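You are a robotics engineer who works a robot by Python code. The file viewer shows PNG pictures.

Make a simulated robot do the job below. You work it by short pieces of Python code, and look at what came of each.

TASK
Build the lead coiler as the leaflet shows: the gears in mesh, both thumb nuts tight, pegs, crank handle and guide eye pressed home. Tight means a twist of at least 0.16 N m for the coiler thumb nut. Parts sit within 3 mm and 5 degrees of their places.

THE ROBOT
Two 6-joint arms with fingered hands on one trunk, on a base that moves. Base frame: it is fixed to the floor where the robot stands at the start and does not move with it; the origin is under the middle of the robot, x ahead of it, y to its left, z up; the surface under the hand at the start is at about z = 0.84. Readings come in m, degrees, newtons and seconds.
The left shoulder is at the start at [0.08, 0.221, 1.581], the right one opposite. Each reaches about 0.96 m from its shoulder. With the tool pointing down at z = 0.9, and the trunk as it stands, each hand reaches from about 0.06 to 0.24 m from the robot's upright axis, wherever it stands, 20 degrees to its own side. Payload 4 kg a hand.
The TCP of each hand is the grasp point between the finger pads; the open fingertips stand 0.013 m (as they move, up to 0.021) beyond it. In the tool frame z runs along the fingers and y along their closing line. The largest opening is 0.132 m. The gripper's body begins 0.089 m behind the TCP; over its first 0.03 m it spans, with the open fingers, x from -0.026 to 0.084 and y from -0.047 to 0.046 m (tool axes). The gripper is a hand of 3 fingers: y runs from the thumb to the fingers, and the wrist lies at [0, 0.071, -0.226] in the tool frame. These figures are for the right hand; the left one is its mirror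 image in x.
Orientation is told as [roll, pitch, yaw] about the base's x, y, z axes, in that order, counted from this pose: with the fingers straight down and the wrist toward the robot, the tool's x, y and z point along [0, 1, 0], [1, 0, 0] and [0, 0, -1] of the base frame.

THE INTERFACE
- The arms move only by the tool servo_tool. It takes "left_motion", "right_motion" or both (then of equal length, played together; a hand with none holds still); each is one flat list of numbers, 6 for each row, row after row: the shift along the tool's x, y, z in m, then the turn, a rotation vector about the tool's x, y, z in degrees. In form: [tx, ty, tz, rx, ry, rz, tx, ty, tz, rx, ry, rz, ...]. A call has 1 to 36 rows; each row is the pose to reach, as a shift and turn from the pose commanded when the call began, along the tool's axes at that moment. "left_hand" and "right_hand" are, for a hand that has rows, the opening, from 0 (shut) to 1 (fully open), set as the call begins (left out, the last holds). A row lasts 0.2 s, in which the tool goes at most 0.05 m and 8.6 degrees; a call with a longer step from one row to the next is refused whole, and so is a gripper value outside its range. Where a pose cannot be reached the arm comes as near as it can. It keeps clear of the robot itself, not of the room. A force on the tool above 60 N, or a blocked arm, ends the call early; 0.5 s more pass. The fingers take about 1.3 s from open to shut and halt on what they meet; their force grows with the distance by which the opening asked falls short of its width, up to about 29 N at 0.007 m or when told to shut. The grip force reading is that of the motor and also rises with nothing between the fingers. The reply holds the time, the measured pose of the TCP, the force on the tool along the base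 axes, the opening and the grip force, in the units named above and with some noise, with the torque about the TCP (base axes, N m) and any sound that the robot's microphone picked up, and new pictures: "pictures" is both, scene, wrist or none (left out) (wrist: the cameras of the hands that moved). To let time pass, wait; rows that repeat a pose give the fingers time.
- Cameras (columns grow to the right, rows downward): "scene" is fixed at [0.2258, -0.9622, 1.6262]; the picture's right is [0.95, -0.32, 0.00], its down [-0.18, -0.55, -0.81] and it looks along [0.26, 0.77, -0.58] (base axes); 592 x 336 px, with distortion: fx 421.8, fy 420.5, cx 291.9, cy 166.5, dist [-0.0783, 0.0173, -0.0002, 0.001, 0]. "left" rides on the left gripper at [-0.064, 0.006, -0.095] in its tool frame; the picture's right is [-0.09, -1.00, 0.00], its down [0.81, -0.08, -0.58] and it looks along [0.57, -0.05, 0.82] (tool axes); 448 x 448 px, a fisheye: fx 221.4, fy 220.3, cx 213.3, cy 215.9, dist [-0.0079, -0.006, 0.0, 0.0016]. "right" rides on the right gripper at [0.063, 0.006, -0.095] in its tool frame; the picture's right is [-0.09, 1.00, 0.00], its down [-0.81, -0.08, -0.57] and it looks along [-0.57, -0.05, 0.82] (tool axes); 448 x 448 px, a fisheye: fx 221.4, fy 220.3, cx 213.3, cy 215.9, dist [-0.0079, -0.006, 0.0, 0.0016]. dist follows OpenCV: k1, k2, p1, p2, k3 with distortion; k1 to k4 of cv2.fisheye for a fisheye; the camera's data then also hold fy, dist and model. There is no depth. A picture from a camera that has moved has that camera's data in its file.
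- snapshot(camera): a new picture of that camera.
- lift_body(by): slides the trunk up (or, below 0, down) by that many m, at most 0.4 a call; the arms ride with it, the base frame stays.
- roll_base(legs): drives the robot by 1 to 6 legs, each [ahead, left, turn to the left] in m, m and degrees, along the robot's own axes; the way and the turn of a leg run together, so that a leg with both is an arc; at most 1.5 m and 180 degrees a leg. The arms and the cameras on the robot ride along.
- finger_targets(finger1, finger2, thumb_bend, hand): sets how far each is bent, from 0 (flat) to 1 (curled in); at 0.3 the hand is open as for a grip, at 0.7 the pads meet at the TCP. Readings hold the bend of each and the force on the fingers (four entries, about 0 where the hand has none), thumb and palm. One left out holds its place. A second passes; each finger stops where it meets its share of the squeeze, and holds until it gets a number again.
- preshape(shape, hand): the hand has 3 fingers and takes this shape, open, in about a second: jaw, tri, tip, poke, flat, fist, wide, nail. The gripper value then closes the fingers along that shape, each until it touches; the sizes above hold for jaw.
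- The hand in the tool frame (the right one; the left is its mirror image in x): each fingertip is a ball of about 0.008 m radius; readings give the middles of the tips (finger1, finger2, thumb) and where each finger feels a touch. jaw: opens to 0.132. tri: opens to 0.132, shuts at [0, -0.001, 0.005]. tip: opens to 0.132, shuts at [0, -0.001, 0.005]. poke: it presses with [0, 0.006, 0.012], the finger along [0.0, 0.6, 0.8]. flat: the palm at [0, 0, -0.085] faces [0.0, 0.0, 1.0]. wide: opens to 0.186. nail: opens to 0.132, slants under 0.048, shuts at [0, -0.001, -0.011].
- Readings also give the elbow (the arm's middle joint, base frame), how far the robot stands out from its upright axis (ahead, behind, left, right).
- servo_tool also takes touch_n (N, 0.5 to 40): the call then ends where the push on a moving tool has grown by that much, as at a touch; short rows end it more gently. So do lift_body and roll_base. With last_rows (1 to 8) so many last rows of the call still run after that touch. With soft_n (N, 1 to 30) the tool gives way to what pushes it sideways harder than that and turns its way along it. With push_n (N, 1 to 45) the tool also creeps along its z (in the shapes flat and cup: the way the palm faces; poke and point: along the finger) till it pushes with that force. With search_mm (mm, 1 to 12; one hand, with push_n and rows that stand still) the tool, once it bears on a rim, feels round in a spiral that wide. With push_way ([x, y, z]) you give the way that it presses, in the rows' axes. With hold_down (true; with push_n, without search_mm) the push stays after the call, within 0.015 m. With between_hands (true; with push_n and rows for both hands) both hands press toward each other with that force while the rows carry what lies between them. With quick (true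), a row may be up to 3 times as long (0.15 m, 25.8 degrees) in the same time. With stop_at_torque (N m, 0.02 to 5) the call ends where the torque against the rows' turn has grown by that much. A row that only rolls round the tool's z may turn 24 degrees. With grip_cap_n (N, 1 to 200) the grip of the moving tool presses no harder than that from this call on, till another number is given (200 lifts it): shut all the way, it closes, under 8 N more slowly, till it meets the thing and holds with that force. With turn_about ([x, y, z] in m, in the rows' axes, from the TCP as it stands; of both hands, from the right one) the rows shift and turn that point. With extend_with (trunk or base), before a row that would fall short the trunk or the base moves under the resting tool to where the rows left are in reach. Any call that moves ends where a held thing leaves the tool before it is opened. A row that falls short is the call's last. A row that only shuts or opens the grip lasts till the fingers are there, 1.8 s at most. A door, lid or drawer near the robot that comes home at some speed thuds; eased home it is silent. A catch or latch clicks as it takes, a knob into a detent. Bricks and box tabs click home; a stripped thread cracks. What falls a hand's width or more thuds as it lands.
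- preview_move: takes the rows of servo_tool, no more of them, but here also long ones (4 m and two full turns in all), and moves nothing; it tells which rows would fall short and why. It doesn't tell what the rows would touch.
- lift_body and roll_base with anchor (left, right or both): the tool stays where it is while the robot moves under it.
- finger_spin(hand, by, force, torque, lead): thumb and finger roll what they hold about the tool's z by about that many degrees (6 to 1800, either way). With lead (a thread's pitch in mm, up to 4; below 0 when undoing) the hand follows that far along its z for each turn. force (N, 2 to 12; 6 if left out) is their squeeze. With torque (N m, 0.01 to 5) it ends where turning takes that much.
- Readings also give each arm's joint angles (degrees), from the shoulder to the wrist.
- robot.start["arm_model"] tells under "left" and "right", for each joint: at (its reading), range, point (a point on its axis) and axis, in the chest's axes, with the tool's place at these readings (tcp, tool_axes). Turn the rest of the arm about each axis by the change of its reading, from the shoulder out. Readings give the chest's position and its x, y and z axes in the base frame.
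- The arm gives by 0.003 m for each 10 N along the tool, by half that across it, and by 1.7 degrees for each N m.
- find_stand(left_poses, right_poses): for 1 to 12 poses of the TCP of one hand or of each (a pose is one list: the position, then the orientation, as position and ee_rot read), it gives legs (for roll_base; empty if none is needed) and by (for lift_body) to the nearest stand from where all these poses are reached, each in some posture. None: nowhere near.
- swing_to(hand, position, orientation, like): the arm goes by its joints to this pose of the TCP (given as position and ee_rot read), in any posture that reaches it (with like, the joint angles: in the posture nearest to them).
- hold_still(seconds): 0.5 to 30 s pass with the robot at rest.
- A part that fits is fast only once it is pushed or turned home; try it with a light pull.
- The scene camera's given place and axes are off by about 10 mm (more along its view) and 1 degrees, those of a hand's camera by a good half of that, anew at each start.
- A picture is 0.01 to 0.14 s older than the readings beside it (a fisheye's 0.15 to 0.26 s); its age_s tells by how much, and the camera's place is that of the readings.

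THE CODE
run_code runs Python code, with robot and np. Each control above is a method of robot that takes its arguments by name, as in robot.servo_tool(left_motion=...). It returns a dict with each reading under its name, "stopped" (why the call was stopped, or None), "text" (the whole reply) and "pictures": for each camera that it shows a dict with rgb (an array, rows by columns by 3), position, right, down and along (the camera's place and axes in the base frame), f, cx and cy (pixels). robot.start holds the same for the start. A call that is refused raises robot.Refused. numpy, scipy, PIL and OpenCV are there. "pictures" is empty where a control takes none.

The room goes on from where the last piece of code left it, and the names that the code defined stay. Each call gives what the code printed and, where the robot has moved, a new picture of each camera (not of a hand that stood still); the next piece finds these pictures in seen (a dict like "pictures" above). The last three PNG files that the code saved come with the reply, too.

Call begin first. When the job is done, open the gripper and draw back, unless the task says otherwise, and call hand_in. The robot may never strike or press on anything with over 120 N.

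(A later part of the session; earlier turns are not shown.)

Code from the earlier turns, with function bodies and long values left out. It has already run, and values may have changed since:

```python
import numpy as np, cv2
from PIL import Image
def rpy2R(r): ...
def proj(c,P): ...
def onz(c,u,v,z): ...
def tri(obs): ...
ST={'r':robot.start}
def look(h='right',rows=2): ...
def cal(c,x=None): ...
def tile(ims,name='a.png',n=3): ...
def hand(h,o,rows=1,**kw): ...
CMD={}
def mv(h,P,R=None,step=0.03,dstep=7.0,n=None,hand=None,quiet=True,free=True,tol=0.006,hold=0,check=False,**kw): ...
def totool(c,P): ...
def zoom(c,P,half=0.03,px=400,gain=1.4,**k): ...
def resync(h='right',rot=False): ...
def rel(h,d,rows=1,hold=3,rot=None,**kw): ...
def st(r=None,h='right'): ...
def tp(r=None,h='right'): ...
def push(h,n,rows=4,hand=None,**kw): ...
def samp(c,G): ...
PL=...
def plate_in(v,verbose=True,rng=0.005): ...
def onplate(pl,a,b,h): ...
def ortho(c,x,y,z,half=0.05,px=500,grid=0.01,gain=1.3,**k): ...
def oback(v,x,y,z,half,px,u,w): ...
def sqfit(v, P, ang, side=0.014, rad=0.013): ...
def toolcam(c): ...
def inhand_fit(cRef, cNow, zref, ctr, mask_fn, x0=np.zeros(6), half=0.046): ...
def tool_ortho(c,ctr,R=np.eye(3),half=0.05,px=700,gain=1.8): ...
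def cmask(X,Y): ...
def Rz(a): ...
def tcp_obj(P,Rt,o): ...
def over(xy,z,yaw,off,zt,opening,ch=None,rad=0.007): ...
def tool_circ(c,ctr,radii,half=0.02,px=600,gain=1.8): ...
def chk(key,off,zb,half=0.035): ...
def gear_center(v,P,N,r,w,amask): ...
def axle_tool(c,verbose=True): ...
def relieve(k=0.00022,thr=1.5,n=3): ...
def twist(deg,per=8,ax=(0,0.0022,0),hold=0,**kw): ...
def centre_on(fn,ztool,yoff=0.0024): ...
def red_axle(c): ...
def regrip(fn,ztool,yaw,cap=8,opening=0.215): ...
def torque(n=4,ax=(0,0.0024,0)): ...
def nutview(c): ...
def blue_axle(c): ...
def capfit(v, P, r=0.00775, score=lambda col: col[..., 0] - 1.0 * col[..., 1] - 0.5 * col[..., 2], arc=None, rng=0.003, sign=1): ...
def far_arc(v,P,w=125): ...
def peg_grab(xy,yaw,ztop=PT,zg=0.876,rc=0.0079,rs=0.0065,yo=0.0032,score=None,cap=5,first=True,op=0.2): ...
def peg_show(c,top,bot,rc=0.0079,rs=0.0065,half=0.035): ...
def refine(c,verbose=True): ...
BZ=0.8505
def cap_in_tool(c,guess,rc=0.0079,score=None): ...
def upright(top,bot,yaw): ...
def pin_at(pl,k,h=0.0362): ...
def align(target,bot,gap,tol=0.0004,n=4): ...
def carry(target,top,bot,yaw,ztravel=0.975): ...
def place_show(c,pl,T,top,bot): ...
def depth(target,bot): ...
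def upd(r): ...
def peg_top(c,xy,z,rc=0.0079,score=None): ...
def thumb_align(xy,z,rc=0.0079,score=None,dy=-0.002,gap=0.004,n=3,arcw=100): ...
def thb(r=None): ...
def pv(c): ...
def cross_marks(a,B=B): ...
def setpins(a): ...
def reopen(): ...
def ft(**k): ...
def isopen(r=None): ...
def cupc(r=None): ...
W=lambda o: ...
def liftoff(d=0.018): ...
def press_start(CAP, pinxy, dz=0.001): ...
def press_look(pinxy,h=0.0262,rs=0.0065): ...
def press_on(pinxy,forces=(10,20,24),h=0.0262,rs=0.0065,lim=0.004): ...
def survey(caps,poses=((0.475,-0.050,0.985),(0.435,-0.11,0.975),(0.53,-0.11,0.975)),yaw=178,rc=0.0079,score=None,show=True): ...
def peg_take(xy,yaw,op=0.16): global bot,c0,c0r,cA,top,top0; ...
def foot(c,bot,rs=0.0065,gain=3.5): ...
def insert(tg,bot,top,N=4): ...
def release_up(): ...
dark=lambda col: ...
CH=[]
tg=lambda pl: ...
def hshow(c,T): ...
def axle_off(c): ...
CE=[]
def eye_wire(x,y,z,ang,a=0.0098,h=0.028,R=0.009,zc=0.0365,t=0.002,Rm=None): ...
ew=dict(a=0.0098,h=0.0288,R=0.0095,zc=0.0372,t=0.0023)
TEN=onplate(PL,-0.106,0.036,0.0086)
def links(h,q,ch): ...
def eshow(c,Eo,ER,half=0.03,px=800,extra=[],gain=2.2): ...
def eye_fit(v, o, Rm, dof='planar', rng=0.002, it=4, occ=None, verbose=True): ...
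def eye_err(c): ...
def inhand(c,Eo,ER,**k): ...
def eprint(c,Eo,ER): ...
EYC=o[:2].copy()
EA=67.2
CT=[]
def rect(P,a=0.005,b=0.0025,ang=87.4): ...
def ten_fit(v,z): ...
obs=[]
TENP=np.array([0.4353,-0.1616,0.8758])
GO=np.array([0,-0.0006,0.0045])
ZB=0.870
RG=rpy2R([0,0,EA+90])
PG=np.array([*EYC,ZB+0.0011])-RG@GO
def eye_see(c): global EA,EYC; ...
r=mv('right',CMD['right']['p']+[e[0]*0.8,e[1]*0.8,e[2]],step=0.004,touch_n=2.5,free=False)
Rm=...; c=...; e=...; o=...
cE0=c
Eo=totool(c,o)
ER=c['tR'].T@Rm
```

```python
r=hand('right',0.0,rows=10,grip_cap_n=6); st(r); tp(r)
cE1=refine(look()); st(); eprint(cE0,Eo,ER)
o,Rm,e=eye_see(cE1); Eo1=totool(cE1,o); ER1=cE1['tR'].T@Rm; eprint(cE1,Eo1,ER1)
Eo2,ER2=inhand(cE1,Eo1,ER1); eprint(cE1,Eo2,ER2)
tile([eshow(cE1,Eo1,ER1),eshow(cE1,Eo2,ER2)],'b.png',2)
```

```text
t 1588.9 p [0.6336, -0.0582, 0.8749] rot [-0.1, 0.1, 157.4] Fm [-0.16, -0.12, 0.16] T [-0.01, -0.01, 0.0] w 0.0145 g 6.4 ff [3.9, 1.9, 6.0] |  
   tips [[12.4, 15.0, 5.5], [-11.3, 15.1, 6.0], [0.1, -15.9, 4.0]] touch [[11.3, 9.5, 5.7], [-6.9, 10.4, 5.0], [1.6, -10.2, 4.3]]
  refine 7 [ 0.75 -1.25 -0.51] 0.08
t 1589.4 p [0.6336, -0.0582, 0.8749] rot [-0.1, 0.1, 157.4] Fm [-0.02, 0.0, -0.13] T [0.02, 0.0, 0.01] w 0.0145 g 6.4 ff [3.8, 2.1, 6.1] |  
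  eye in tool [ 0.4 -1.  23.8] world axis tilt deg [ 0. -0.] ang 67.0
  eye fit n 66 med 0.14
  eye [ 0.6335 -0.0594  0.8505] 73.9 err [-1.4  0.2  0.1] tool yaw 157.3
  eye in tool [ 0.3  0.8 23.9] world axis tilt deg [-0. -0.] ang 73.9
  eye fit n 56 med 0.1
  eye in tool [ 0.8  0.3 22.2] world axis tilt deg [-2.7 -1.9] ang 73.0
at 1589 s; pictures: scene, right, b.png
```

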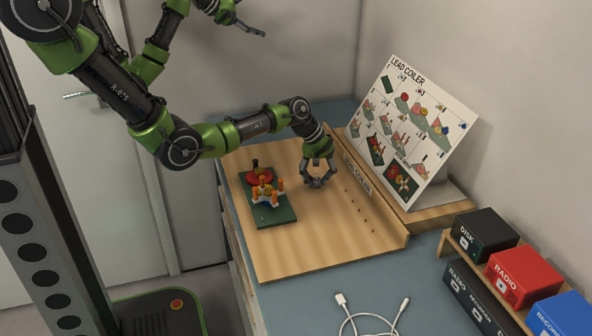

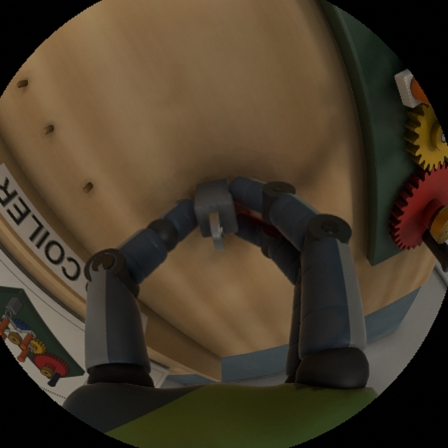

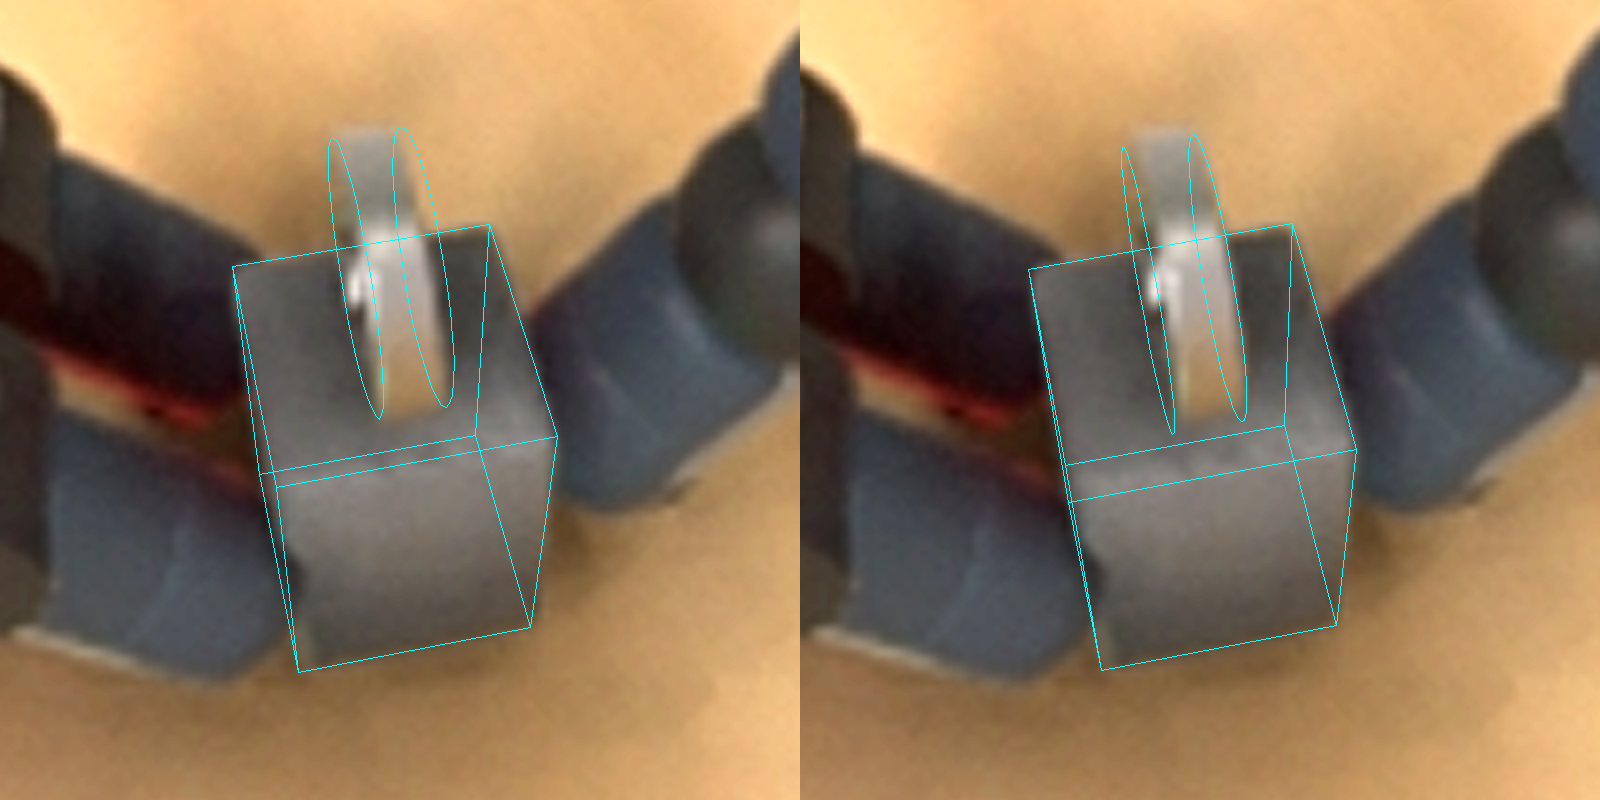

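```python
r=hand('right',0.15,rows=3); r=hand('right',0.22,rows=3); st(r)
EYC=o[:2].copy(); EA=73.9
c=refine(look()); o,Rm,e=eye_see(c); EYC=o[:2].copy(); EA=np.degrees(np.arctan2(Rm[1,0],Rm[0,0]))
GO=np.array([-0.0010,0.0003,0.0045]); e=o+[0,0,ZB-BZ]-(c['tp']+c['tR']@GO)
mv('right',CMD['right']['p']+[e[0]*0.8,e[1]*0.8,0],[0,0,EA+90],n=3,hold=1,free=False)
for i in range(5):
    c=refine(look()); o,Rm,e=eye_see(c)
    if np.hypot(*e[:2])<0.0006 or i==4: break
    rel('right',[e[0]*0.8,e[1]*0.8,0],hold=1)
cE0=c; Eo=totool(c,o); ER=c['tR'].T@Rm; EYC=o[:2].copy()
r=hand('right',0.0,rows=10,grip_cap_n=5); st(r); tp(r)
cE1=refine(look()); st(); eprint(cE0,Eo,ER)
o,Rm,e=eye_see(cE1); Eo1=totool(cE1,o); ER1=cE1['tR'].T@Rm; eprint(cE1,Eo1,ER1)
tile([eshow(cE0,Eo,ER),eshow(cE1,Eo1,ER1)],'b.png',2)
```

```text
t 1591.7 p [0.6336, -0.0582, 0.8749] rot [-0.1, 0.1, 157.4] Fm [-0.13, -0.03, -0.04] T [0.0, -0.02, 0.04] w 0.0294 g 0.2 ff [0.0, 0.0, 0.0] |  
  refine 7 [ 0.74 -1.25 -0.52] 0.09
  eye fit n 70 med 0.14
  eye [ 0.6334 -0.0603  0.8505] 73.5 err [-1.5 -0.6  0.1] tool yaw 157.3
  refine 7 [ 0.66 -0.13 -0.25] 0.07
  eye fit n 62 med 0.14
  eye [ 0.633  -0.0602  0.8505] 73.6 err [ 0.  -1.3  0.1] tool yaw 163.7
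  refine 8 [ 0.2  -0.73 -1.08] 0.09
  eye fit n 60 med 0.1
  eye [ 0.6332 -0.0603  0.8505] 73.0 err [-0.3 -0.1  0.3] tool yaw 163.7
t 1597.5 p [0.6332, -0.0604, 0.8753] rot [0.1, -0.2, 163.8] Fm [-0.07, 0.02, 0.15] T [-0.02, 0.02, -0.03] w 0.0157 g 4.6 ff [2.4, 2.8, 5.2] |  
   tips [[12.2, 15.7, 5.0], [-12.0, 16.2, 6.3], [0.0, -16.9, 4.4]] touch [[10.7, 9.7, 5.0], [-9.5, 10.4, 4.4], [0.6, -9.1, 4.1]]
  refine 9 [-0.19 -0.78 -0.71] 0.11
t 1598.0 p [0.6332, -0.0604, 0.8753] rot [0.1, -0.2, 163.8] Fm [0.0, -0.24, 0.48] T [0.01, 0.0, 0.02] w 0.0157 g 4.6 ff [2.5, 2.9, 5.3] |  
  eye in tool [-0.9  0.6 23.7] world axis tilt deg [-0.  0.] ang 73.0
  eye fit n 60 med 0.15
  eye [ 0.6325 -0.0598  0.8505] 73.1 err [-0.5  0.3 -0.1] tool yaw 163.7
  eye in tool [-1.2  0.9 24.1] world axis tilt deg [-0.  0.] ang 73.1
at 1598 s; pictures: scene, right, b.png
```

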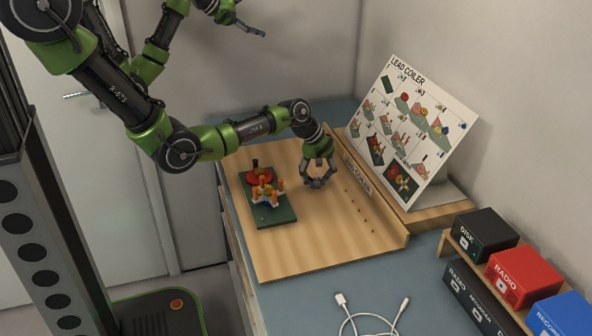

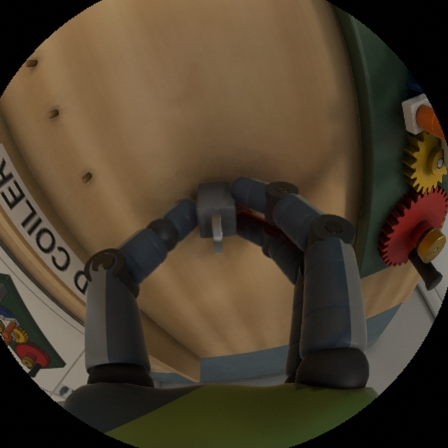

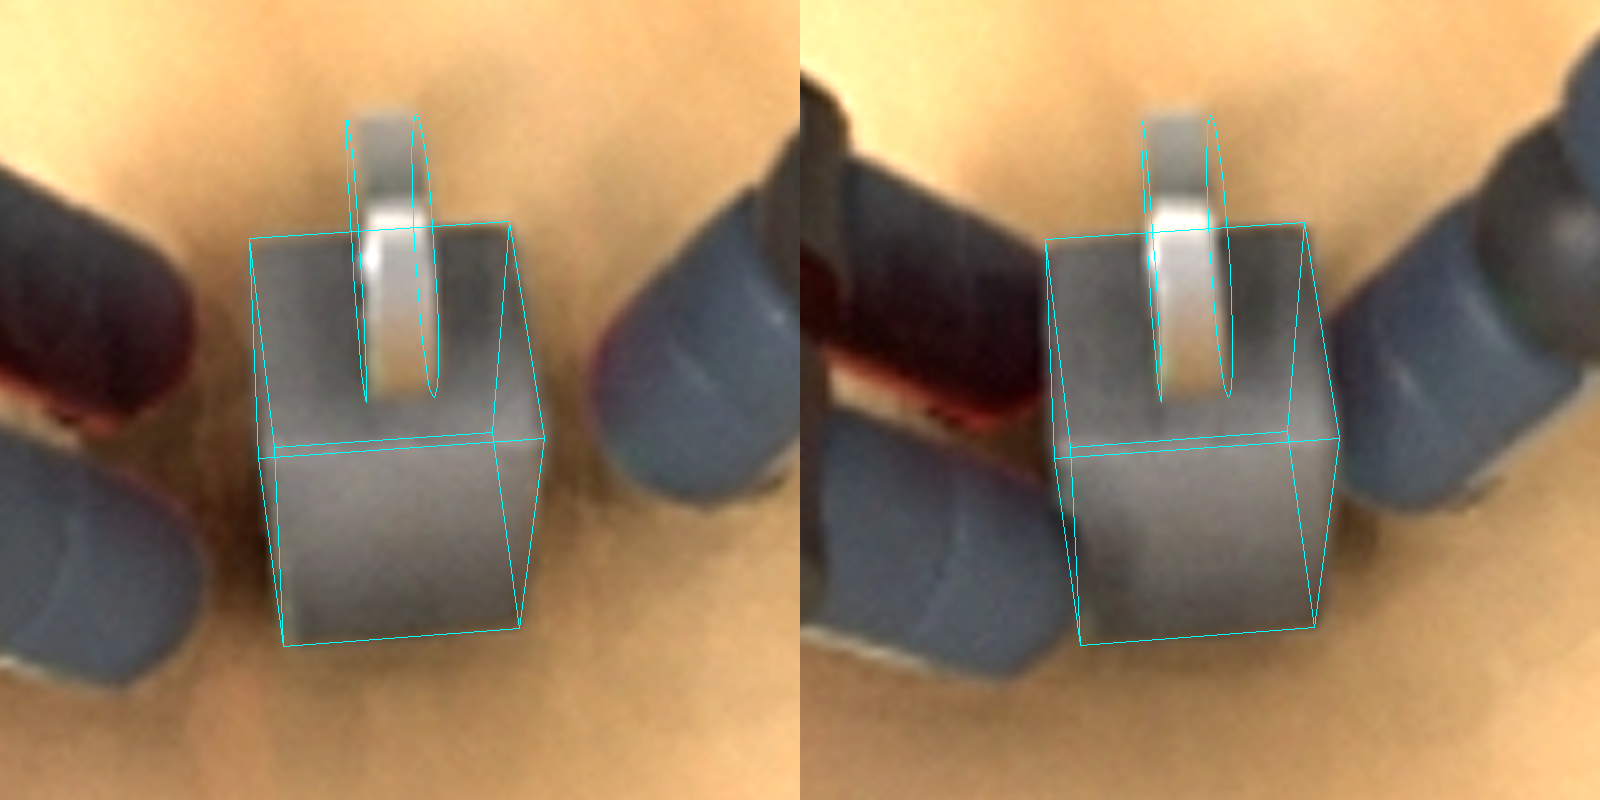

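```python
Eo,ER=Eo1.copy(),ER1.copy(); Eo[2]=0.0239
r=rel('right',[0,0,0.015],rows=4,hold=0); st(); tp()
p=CMD['right']['p']; mv('right',[p[0],p[1],0.93],step=0.01)
Rt=Rz(87.3)@ER.T; Pt=TENP+[0,0,0.0011]-Rt@Eo; print(Pt)
mv('right',[0.58,-0.165,0.975],Rt,step=0.018,check=True)
mv('right',[Pt[0],Pt[1]-0.001,0.975],Rt,step=0.018,check=True)
mv('right',Pt+[0,0,0.010],Rt,step=0.008,check=True)
tg=lambda pl: TENP+(onplate(pl,-0.106,0.036,0)-onplate(PL,-0.106,0.036,0))
c,v,pl,T,e=align(tg,Eo,0.003); st(); tp(); eprint(c,Eo,ER); print(pl['a'])
tile([eshow(c,Eo,ER,extra=[rect(T),rect(T-[0,0,0.0105])])],'b.png',2)
```

```text
t 1599.2 p [0.6334, -0.0609, 0.8912] rot [0.1, -0.2, 163.8] Fm [-0.3, -0.4, 0.4] T [0.01, -0.01, 0.0] w 0.0158 g 4.7 ff [2.6, 2.7, 5.2] |  
   tips [[12.2, 15.7, 5.0], [-12.0, 16.2, 6.3], [0.0, -16.9, 4.4]] touch [[10.5, 8.9, 4.1], [-9.1, 9.6, 5.5], [-0.2, -10.0, 4.3]]
[ 0.4361 -0.1628  0.9008]
  plate d [-0.55 -1.95 -0.12  1.36] n [0, 24, 41, 29] med 0.05
  err mm [  0.04  -1.38 -10.33]
  plate d [-0.4  -1.29 -0.08  0.13] n [1, 24, 41, 26] med 0.05
  err mm [ 0.04 -0.62 -3.76]
  plate d [-0.17 -1.64 -0.12  0.27] n [0, 24, 40, 24] med 0.05
  err mm [-0.74 -0.01 -3.03]
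  plate d [-0.19 -1.63 -0.14  0.22] n [0, 24, 38, 24] med 0.06
  err mm [-0.8   0.02 -3.08]
t 1611.3 p [0.4354, -0.164, 0.9028] rot [0.1, -0.1, 177.7] Fm [-0.5, 0.9, 0.6] T [0.0, 0.0, -0.03] w 0.0157 g 4.7 ff [2.5, 2.8, 5.3] |  
   tips [[12.2, 15.7, 5.0], [-12.0, 16.2, 6.3], [0.0, -16.9, 4.4]] touch [[8.4, 10.3, 5.3], [-11.1, 9.4, 5.1], [0.7, -10.2, 3.8]]
  eye in tool [-1.2  0.9 23.9] world axis tilt deg [ 0.1 -0.1] ang 87.2
87.26542750998495
at 1611 s; pictures: scene, right, b.png
```

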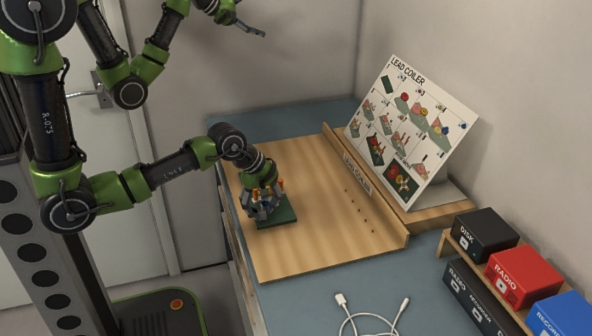

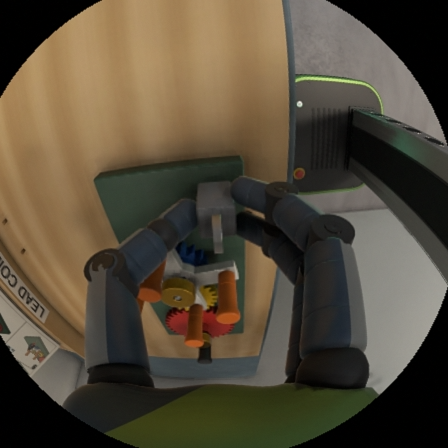

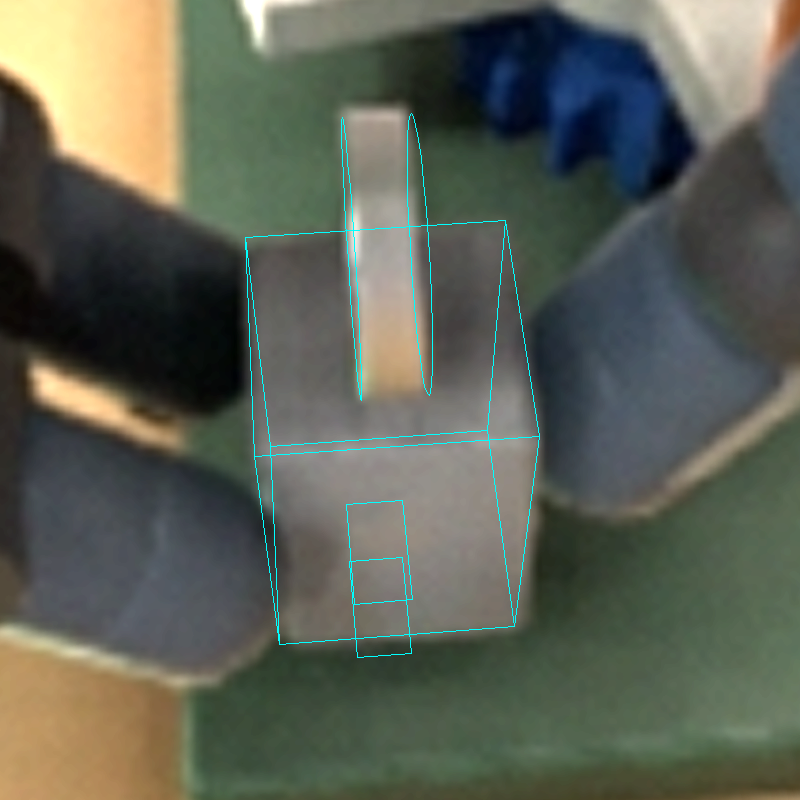

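```python
Eo[1]=0.0005
for i in range(3):
    c,pl,T,e=depth(tg,Eo)
    if np.hypot(*e[:2])<0.0005: break
    rel('right',[e[0]*0.9,e[1]*0.9,0],hold=1)
r=mv('right',CMD['right']['p']+[0,0,e[2]-0.011],step=0.001,touch_n=2.0); st(r)
c,pl,T,e=depth(tg,Eo); st(); tp()
tile([eshow(c,Eo,ER,extra=[rect(T),rect(T-[0,0,0.0105])])],'b.png',2)
```

```text
err mm / depth [ 0.28 -0.18 -2.2 ]
t 1613.8 p [0.4349, -0.164, 0.8983] rot [0.1, -0.1, 177.7] Fm [0.9, 0.1, -0.1] T [-0.01, 0.02, -0.02] w 0.0157 g 5.2 ff [2.4, 3.2, 5.4] | stopped in row 8 (right hand): the force on the tool changed by as much as was asked; the commanded pose now l 
  err mm / depth [ 0.74 -0.02  1.95]
t 1614.5 p [0.4349, -0.1635, 0.8981] rot [0.1, -0.1, 177.7] Fm [0.15, -0.44, 1.02] T [0.01, 0.03, 0.01] w 0.0157 g 5.0 ff [2.5, 3.1, 5.5] |  
   tips [[12.2, 15.7, 5.0], [-12.4, 15.7, 5.2], [0.0, -16.9, 4.4]] touch [[9.8, 10.6, 5.1], [-10.0, 10.3, 5.0], [-0.2, -10.0, 3.9]]
at 1614 s; pictures: scene, right, b.png
```

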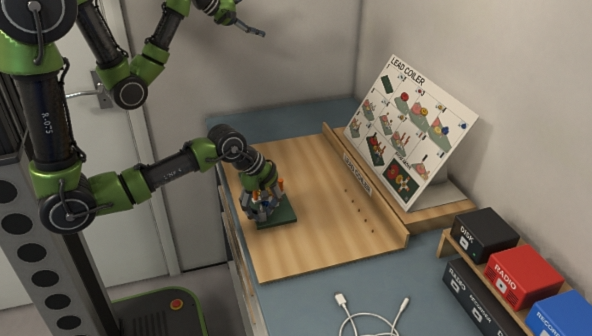

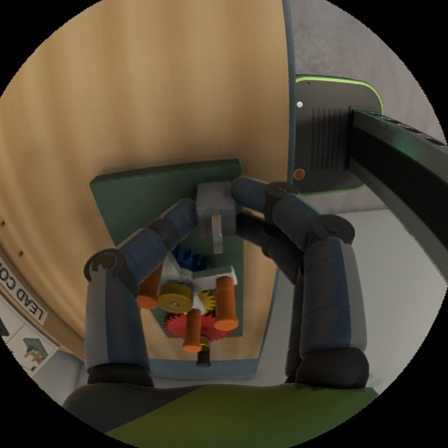

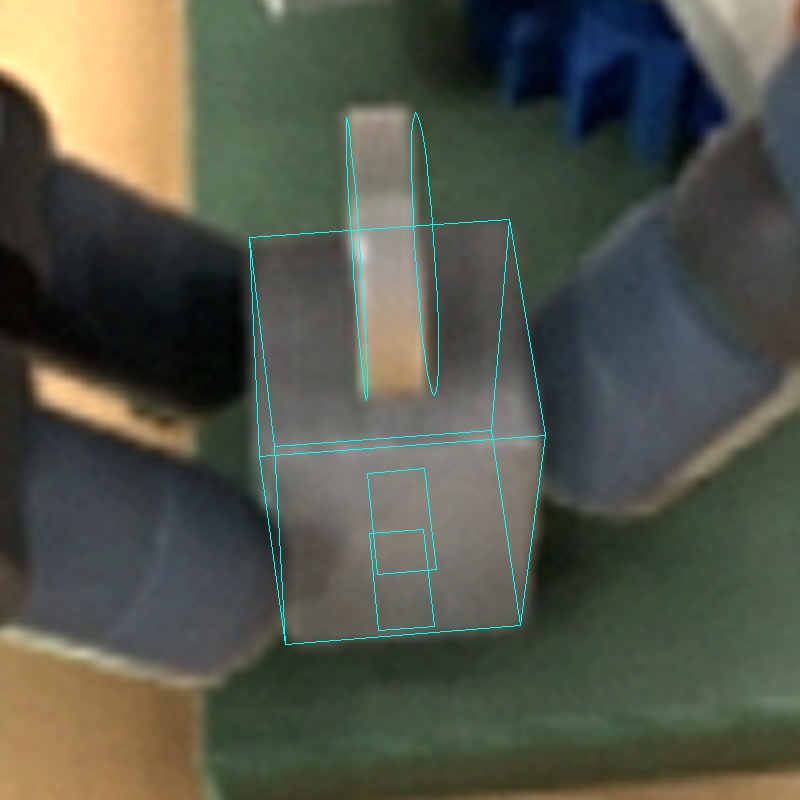

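```python
rel('right',[0.0007,0,0],hold=1); st()
r=push('right',4,rows=6); st(r); tp(r)
c,pl,T,e=depth(tg,Eo); st()
tile([eshow(c,Eo,ER,extra=[rect(T),rect(T-[0,0,0.0105])])],'b.png',2)
```

```text
t 1615.0 p [0.4355, -0.1642, 0.8989] rot [0.1, -0.1, 177.7] Fm [-0.9, 0.3, 1.0] T [0.01, 0.04, -0.01] w 0.0157 g 5.4 ff [2.7, 3.3, 5.4] |  
t 1616.3 p [0.4354, -0.1644, 0.8985] rot [0.0, -0.1, 177.7] Fm [-0.25, -0.27, 2.43] T [0.03, 0.04, -0.01] w 0.0158 g 4.5 ff [2.5, 3.4, 5.7] |  
   tips [[12.2, 15.7, 5.0], [-12.4, 15.7, 5.2], [0.0, -16.9, 4.4]] touch [[9.7, 9.8, 4.5], [-10.5, 10.6, 5.1], [-0.3, -10.2, 3.8]]
  err mm / depth [ 0.05 -0.06  2.48]
t 1616.8 p [0.4354, -0.1644, 0.8985] rot [0.0, -0.1, 177.7] Fm [0.0, -0.54, 2.85] T [-0.02, -0.01, 0.02] w 0.0158 g 4.9 ff [2.4, 3.4, 5.7] |
at 1617 s; pictures: scene, b.png
```

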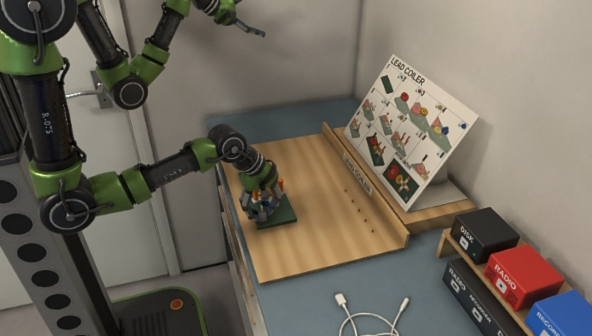

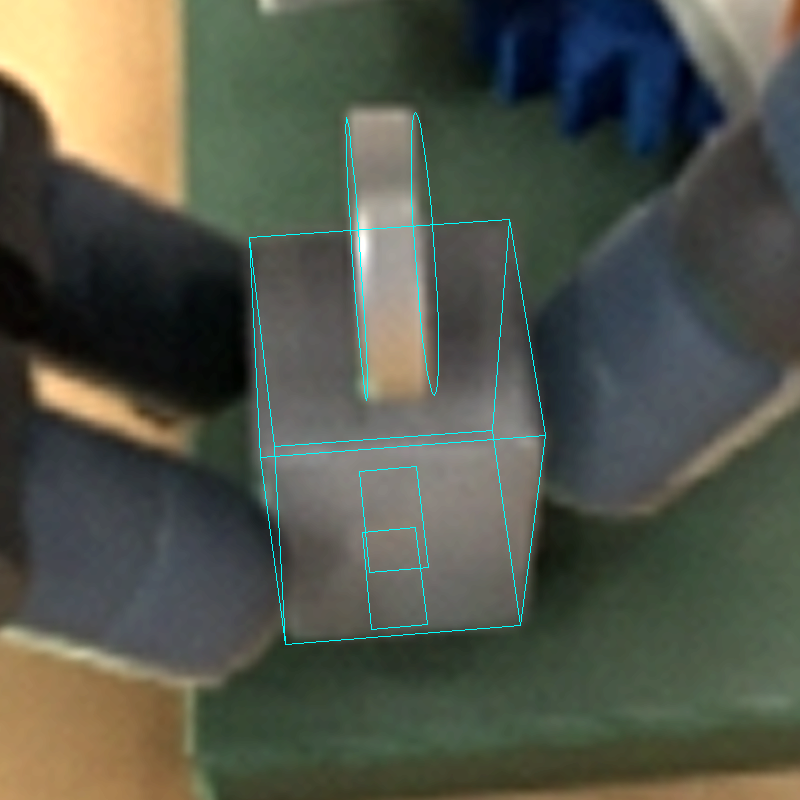

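```python
TENP=np.array([0.4354,-0.1605,0.8739])
rel('right',[0,0,0.002],hold=0)
for i in range(3):
    c,pl,T,e=depth(tg,Eo)
    if np.hypot(*e[:2])<0.0004: break
    rel('right',[e[0]*0.9,e[1]*0.9,0],hold=1)
r=push('right',4,rows=8); st(r); tp(r)
c,pl,T,e=depth(tg,Eo); st()
tile([eshow(c,Eo,ER,extra=[rect(T),rect(T-[0,0,0.0086])])],'b.png',2)
```

```text
err mm / depth [-0.44  0.87  0.3 ]
  err mm / depth [-0.21  0.32  0.79]
t 1620.6 p [0.4345, -0.1644, 0.8915] rot [0.0, 0.1, 177.8] Fm [-0.15, 1.04, 0.79] T [0.04, -0.02, 0.0] w 0.0158 g 5.1 ff [2.0, 3.0, 5.8] |  
   tips [[12.2, 15.7, 5.0], [-12.4, 15.7, 5.2], [0.0, -16.9, 4.4]] touch [[9.6, 9.9, 4.5], [-10.7, 8.6, 5.4], [0.8, -9.6, 4.3]]
  err mm / depth [ 0.47 -0.16  6.61]
t 1621.1 p [0.4343, -0.1643, 0.8914] rot [0.0, 0.0, 177.8] Fm [0.93, 1.53, 1.68] T [0.05, 0.0, 0.02] w 0.0158 g 5.2 ff [2.0, 3.0, 6.1] |
at 1621 s; pictures: scene, right, b.png
```

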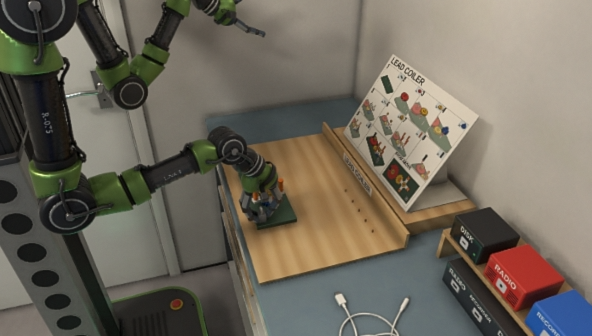

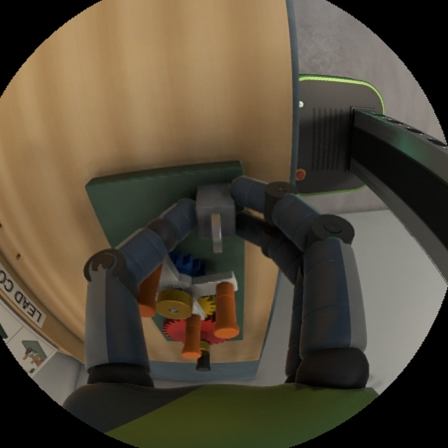

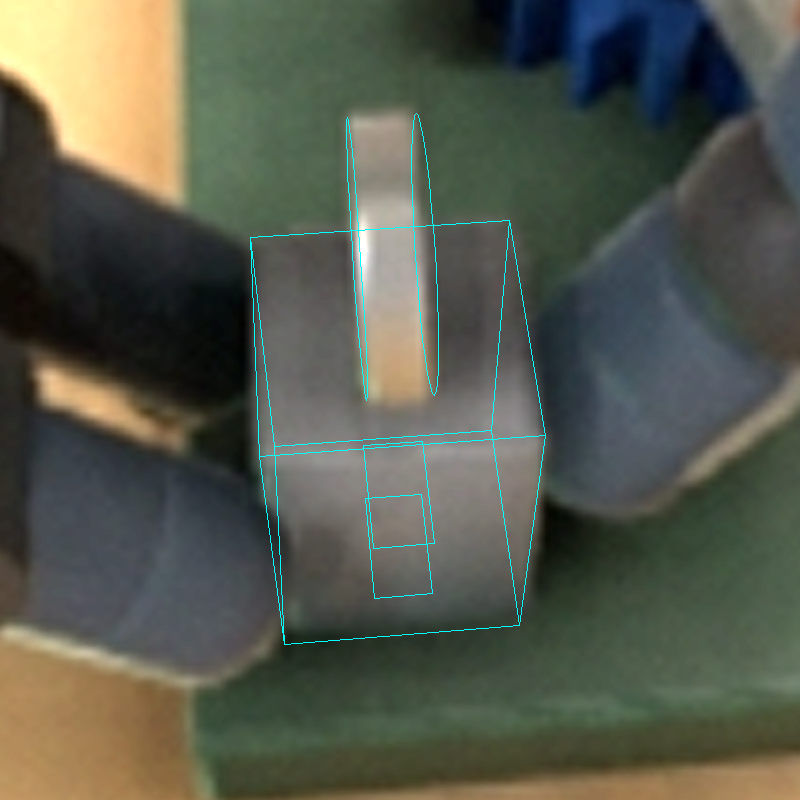

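```python
ims=[]
for N in (5,8):
    r=push('right',N,rows=7); st(r); tp(r)
    c,pl,T,e=depth(tg,Eo); ims.append(eshow(c,Eo,ER,extra=[rect(T),rect(T-[0,0,0.0086])]))
tile(ims,'b.png',2)
```

```text
EXTRA {'heard': 'snap'}
t 1622.7 p [0.4354, -0.1631, 0.8909] rot [0.0, 0.1, 177.8] Fm [0.81, 2.13, 3.52] T [-0.01, -0.01, 0.03] w 0.0159 g 4.7 ff [2.2, 3.0, 6.3] |  {'heard': 'snap'}
   tips [[12.2, 15.7, 5.0], [-11.5, 15.2, 4.9], [0.0, -16.9, 4.4]] touch [[8.7, 10.5, 4.9], [-11.4, 9.1, 5.1], [0.0, -9.9, 3.5]]
  err mm / depth [ 0.13 -0.67  7.69]
t 1624.8 p [0.4358, -0.1628, 0.8898] rot [0.1, 0.1, 177.8] Fm [-0.01, 1.62, 6.51] T [-0.02, 0.01, 0.04] w 0.016 g 4.6 ff [2.8, 3.7, 6.4] |  
   tips [[12.2, 15.7, 5.0], [-11.5, 15.2, 4.9], [0.0, -16.9, 4.4]] touch [[8.6, 10.0, 5.0], [-11.4, 9.0, 4.6], [-0.2, -9.7, 3.9]]
  err mm / depth [ 0.06 -0.54  9.34]
at 1625 s; pictures: scene, b.png
```

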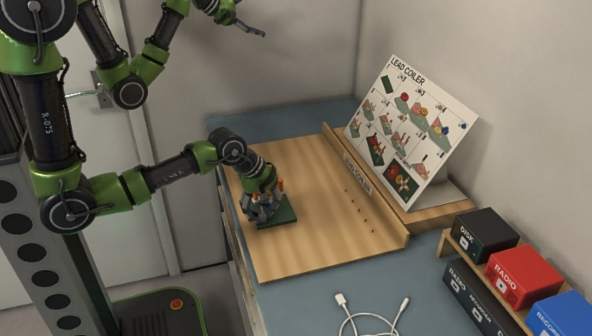

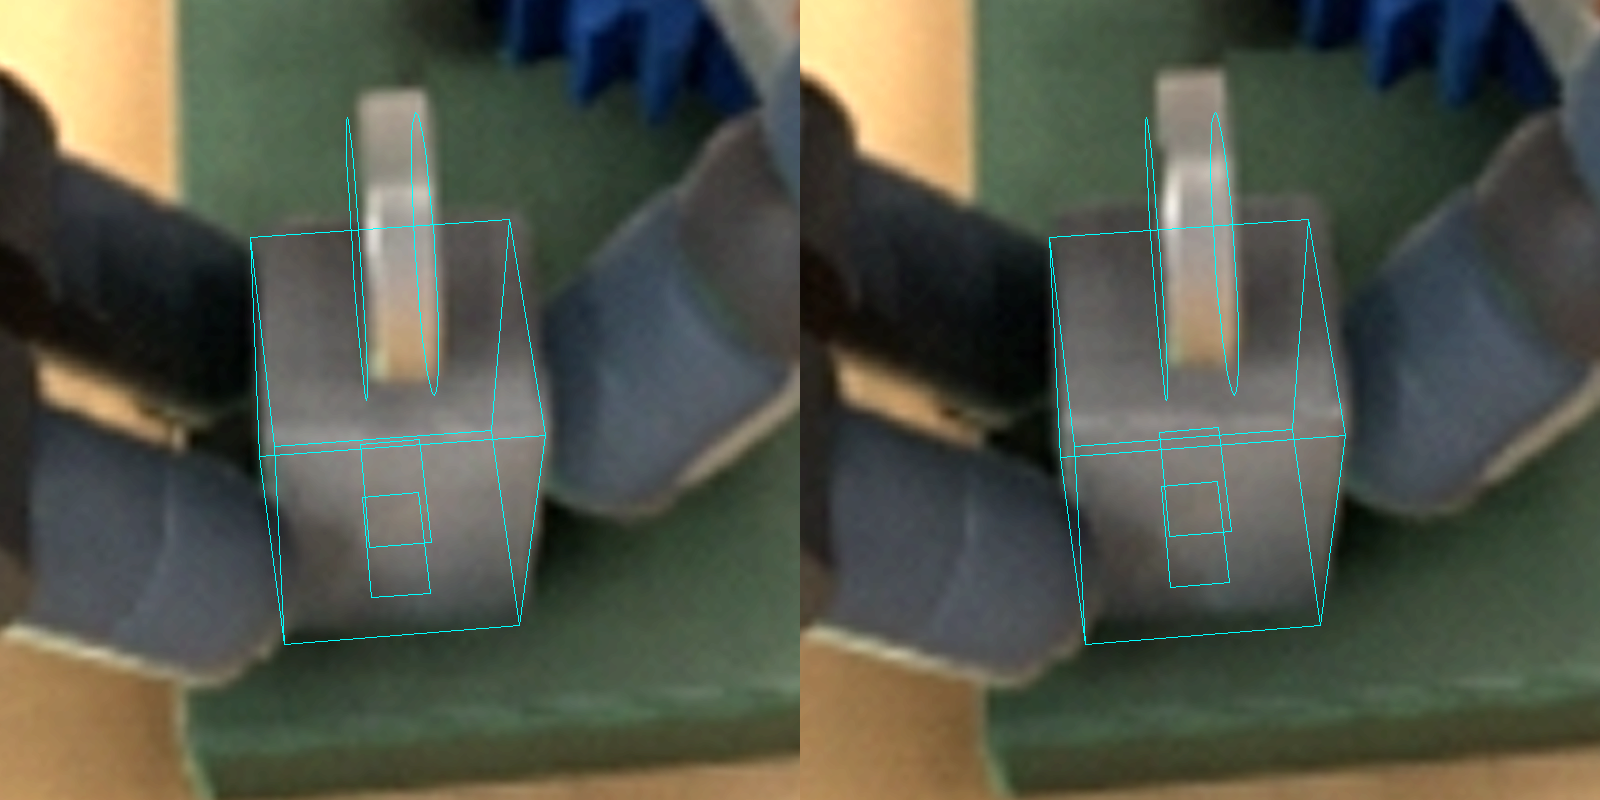

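```python
r=push('right',1.5,rows=3); st(r)
r=hand('right',0.16,rows=3); r=hand('right',0.22,rows=3); st(r); tp(r)
cR=look()
resync('right'); p=CMD['right']['p']; mv('right',[p[0],p[1]-0.001,0.96],step=0.008)
CT2=[cR]
for P,yw in (((0.436,-0.163,0.955),177),((0.436,-0.115,0.97),177),((0.50,-0.17,0.965),175),((0.45,-0.185,0.95),125)):
    mv('right',P,[0,0,yw],step=0.015,check=True); CT2.append(look())
EP=np.array([0.4354,-0.1619,0.8653])
tile([zoom(pv(c),EP+[0,0,0.022],0.032,600,gain=2.2,marks=eye_wire(*EP,87.3,**ew)) for c in CT2],'b.png',3)
```

```text
t 1626.1 p [0.4358, -0.1629, 0.8902] rot [0.1, 0.0, 177.8] Fm [0.71, 0.88, 4.55] T [0.01, 0.01, 0.01] w 0.016 g 4.9 ff [2.3, 3.4, 6.3] |  
t 1628.3 p [0.4348, -0.1639, 0.8887] rot [0.1, 0.0, 177.9] Fm [-0.12, 0.13, 0.27] T [0.02, -0.01, -0.02] w 0.0285 g 0.1 ff [0.0, 0.0, 0.0] |  
   tips [[12.9, 22.0, 4.6], [-11.4, 22.8, 4.7], [0.0, -24.6, 3.9]] touch []
at 1639 s; pictures: scene, right, b.png
```

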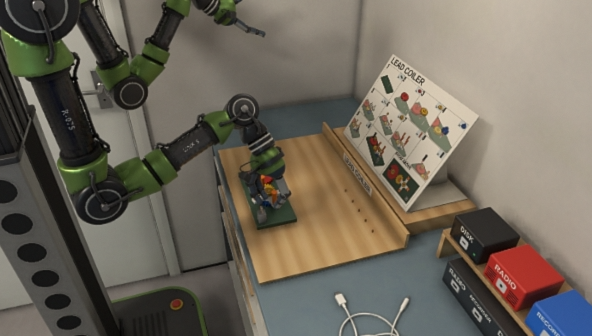

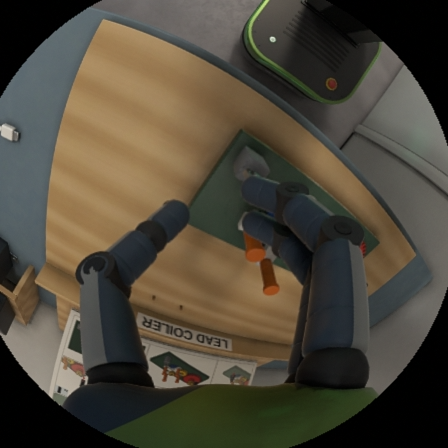

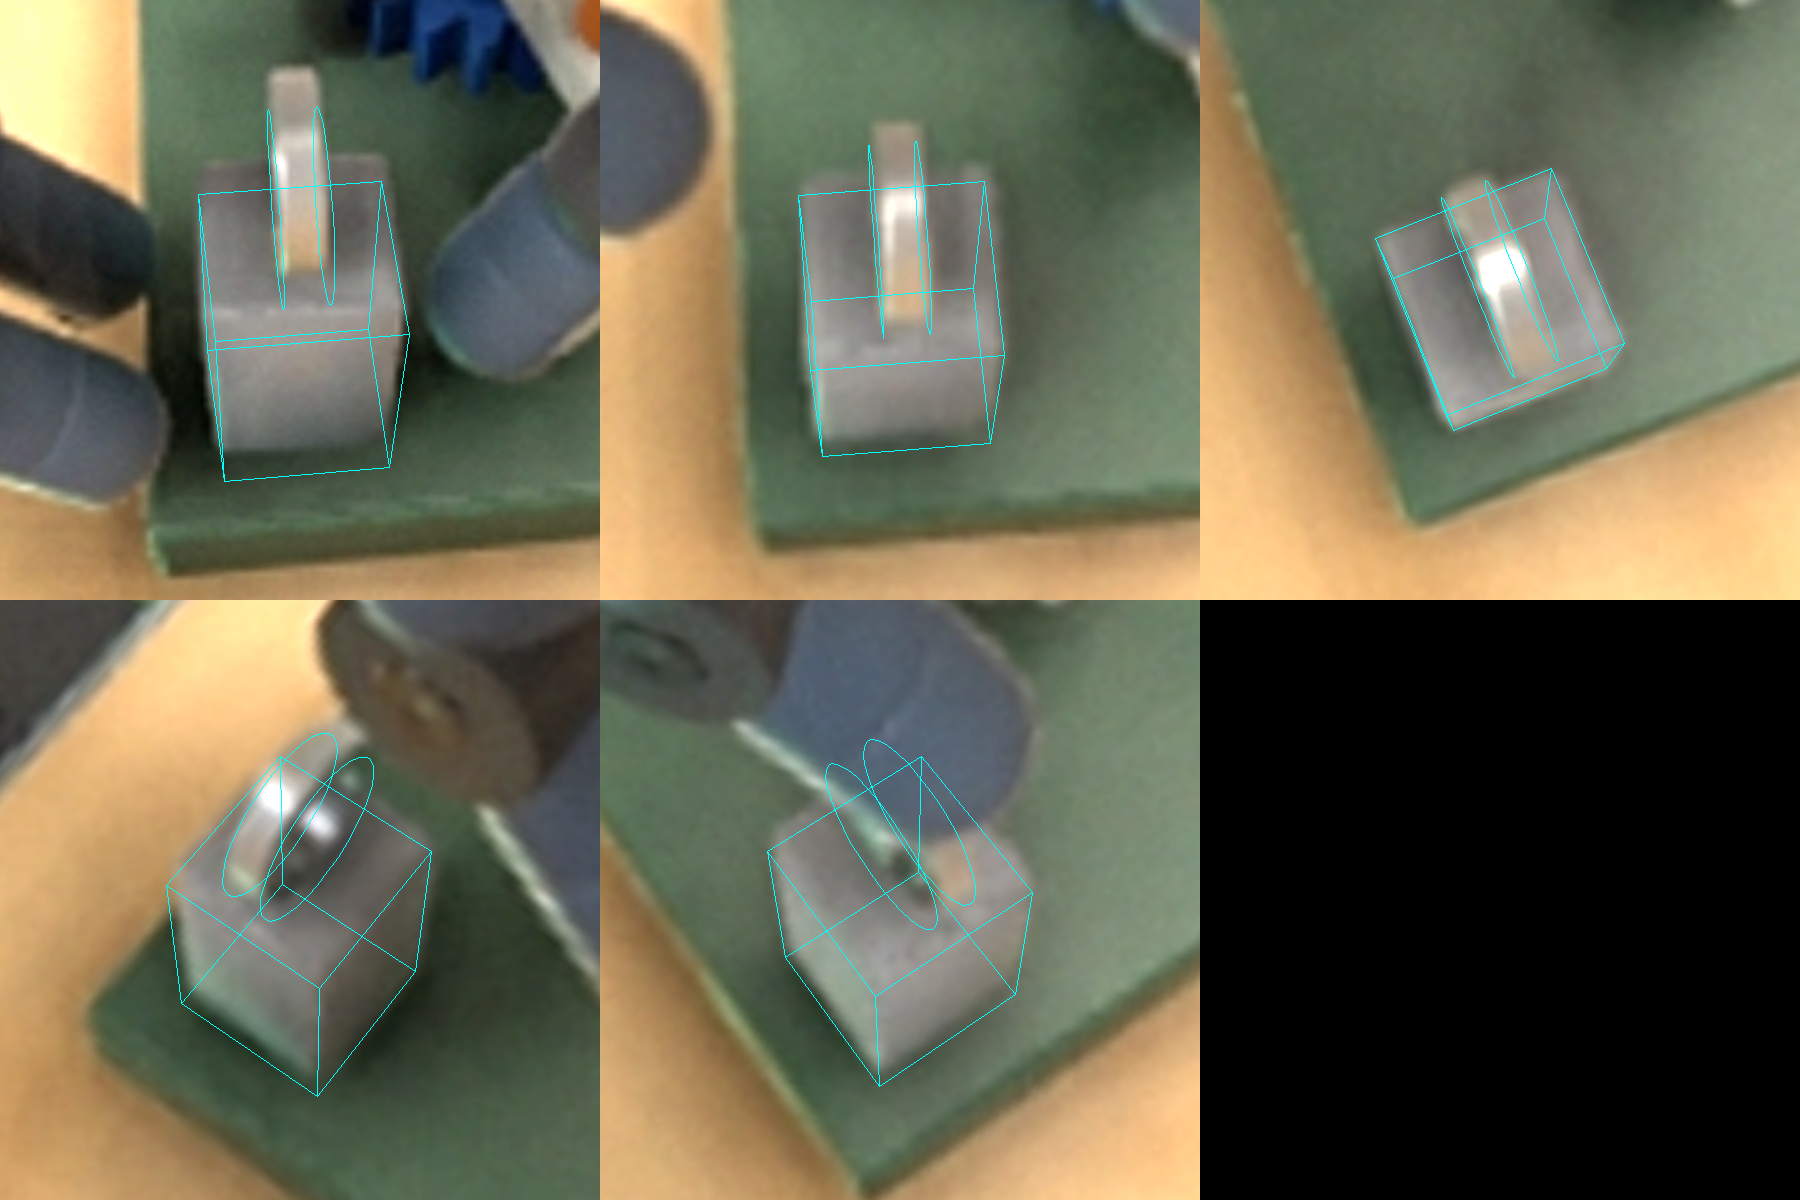

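```python
def eye_multi(CC,z0):
    obs=[]
    for c in CC:
        v=pv(c); o,Rm=eye_fit(v,np.array([0.4354,-0.1619,z0]),Rz(87.3),verbose=False); print('  ',np.round(o,4),round(np.degrees(np.arctan2(Rm[1,0],Rm[0,0])),1)); obs.append((v,*proj(v,o+[0,0,0.02])))
    P,res=tri(obs); print('  foot',P-[0,0,0.02],np.round(np.abs(res).max(),2)); return P-[0,0,0.02]
EF=eye_multi(CT2[1:],0.868)
mv('right',[0.45,-0.18,0.96],[0,0,110],step=0.015,check=True)
CAP=np.array([EF[0],EF[1],EF[2]+0.0467]); pinxy=CAP[:2].copy()
mv('right',[CAP[0],CAP[1],0.955],[0,0,103],step=0.015,check=True)
q,im=press_start(CAP,pinxy,dz=-0.0005); st(); tp()
c=look(); tile([zoom(pv(c),EF+[0,0,0.03],0.04,900,gain=2.2,marks=eye_wire(*EF,87.3,**ew))],'b.png',1)
```

```text
[ 0.4356 -0.161   0.868 ] 84.7
   [ 0.4351 -0.1621  0.868 ] 86.0
   [ 0.436  -0.1612  0.868 ] 87.1
   [ 0.4359 -0.1614  0.868 ] 85.0
  foot [ 0.4356 -0.1617  0.8686] 0.7
   tips [[11.7, 1.1, 2.8], [-11.7, -0.3, 2.9], [0.2, -0.1, -0.4]] touch []
  err [ -0.1   0.6 -29.4]
  err [-0.2 -0.7  0. ]
t 1646.3 p [0.435, -0.1607, 0.9255] rot [-0.1, 0.0, 102.8] Fm [0.16, -0.17, 0.69] T [-0.02, 0.06, 0.02] w 0.0 g 29.3 ff [0.0, 0.0, 0.1] |  
   tips [[11.7, 1.1, 2.8], [-12.2, -0.8, 2.6], [0.8, 1.0, 0.3]] touch []
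  tip in plate frame [ 0.4365 -0.1608  0.9104] off pin [0.9 0.8] F [-1.0, -0.7, 3.5]
t 1646.7 p [0.4351, -0.1608, 0.9254] rot [-0.1, 0.0, 102.8] Fm [0.24, -0.3, 3.83] T [-0.03, 0.01, 0.01] w 0.0 g 28.9 ff [0.0, 0.0, 0.1] |  
   tips [[11.7, 1.1, 2.8], [-12.2, -0.8, 2.6], [0.8, 1.0, 0.3]] touch []
at 1647 s; pictures: scene, right, b.png
```

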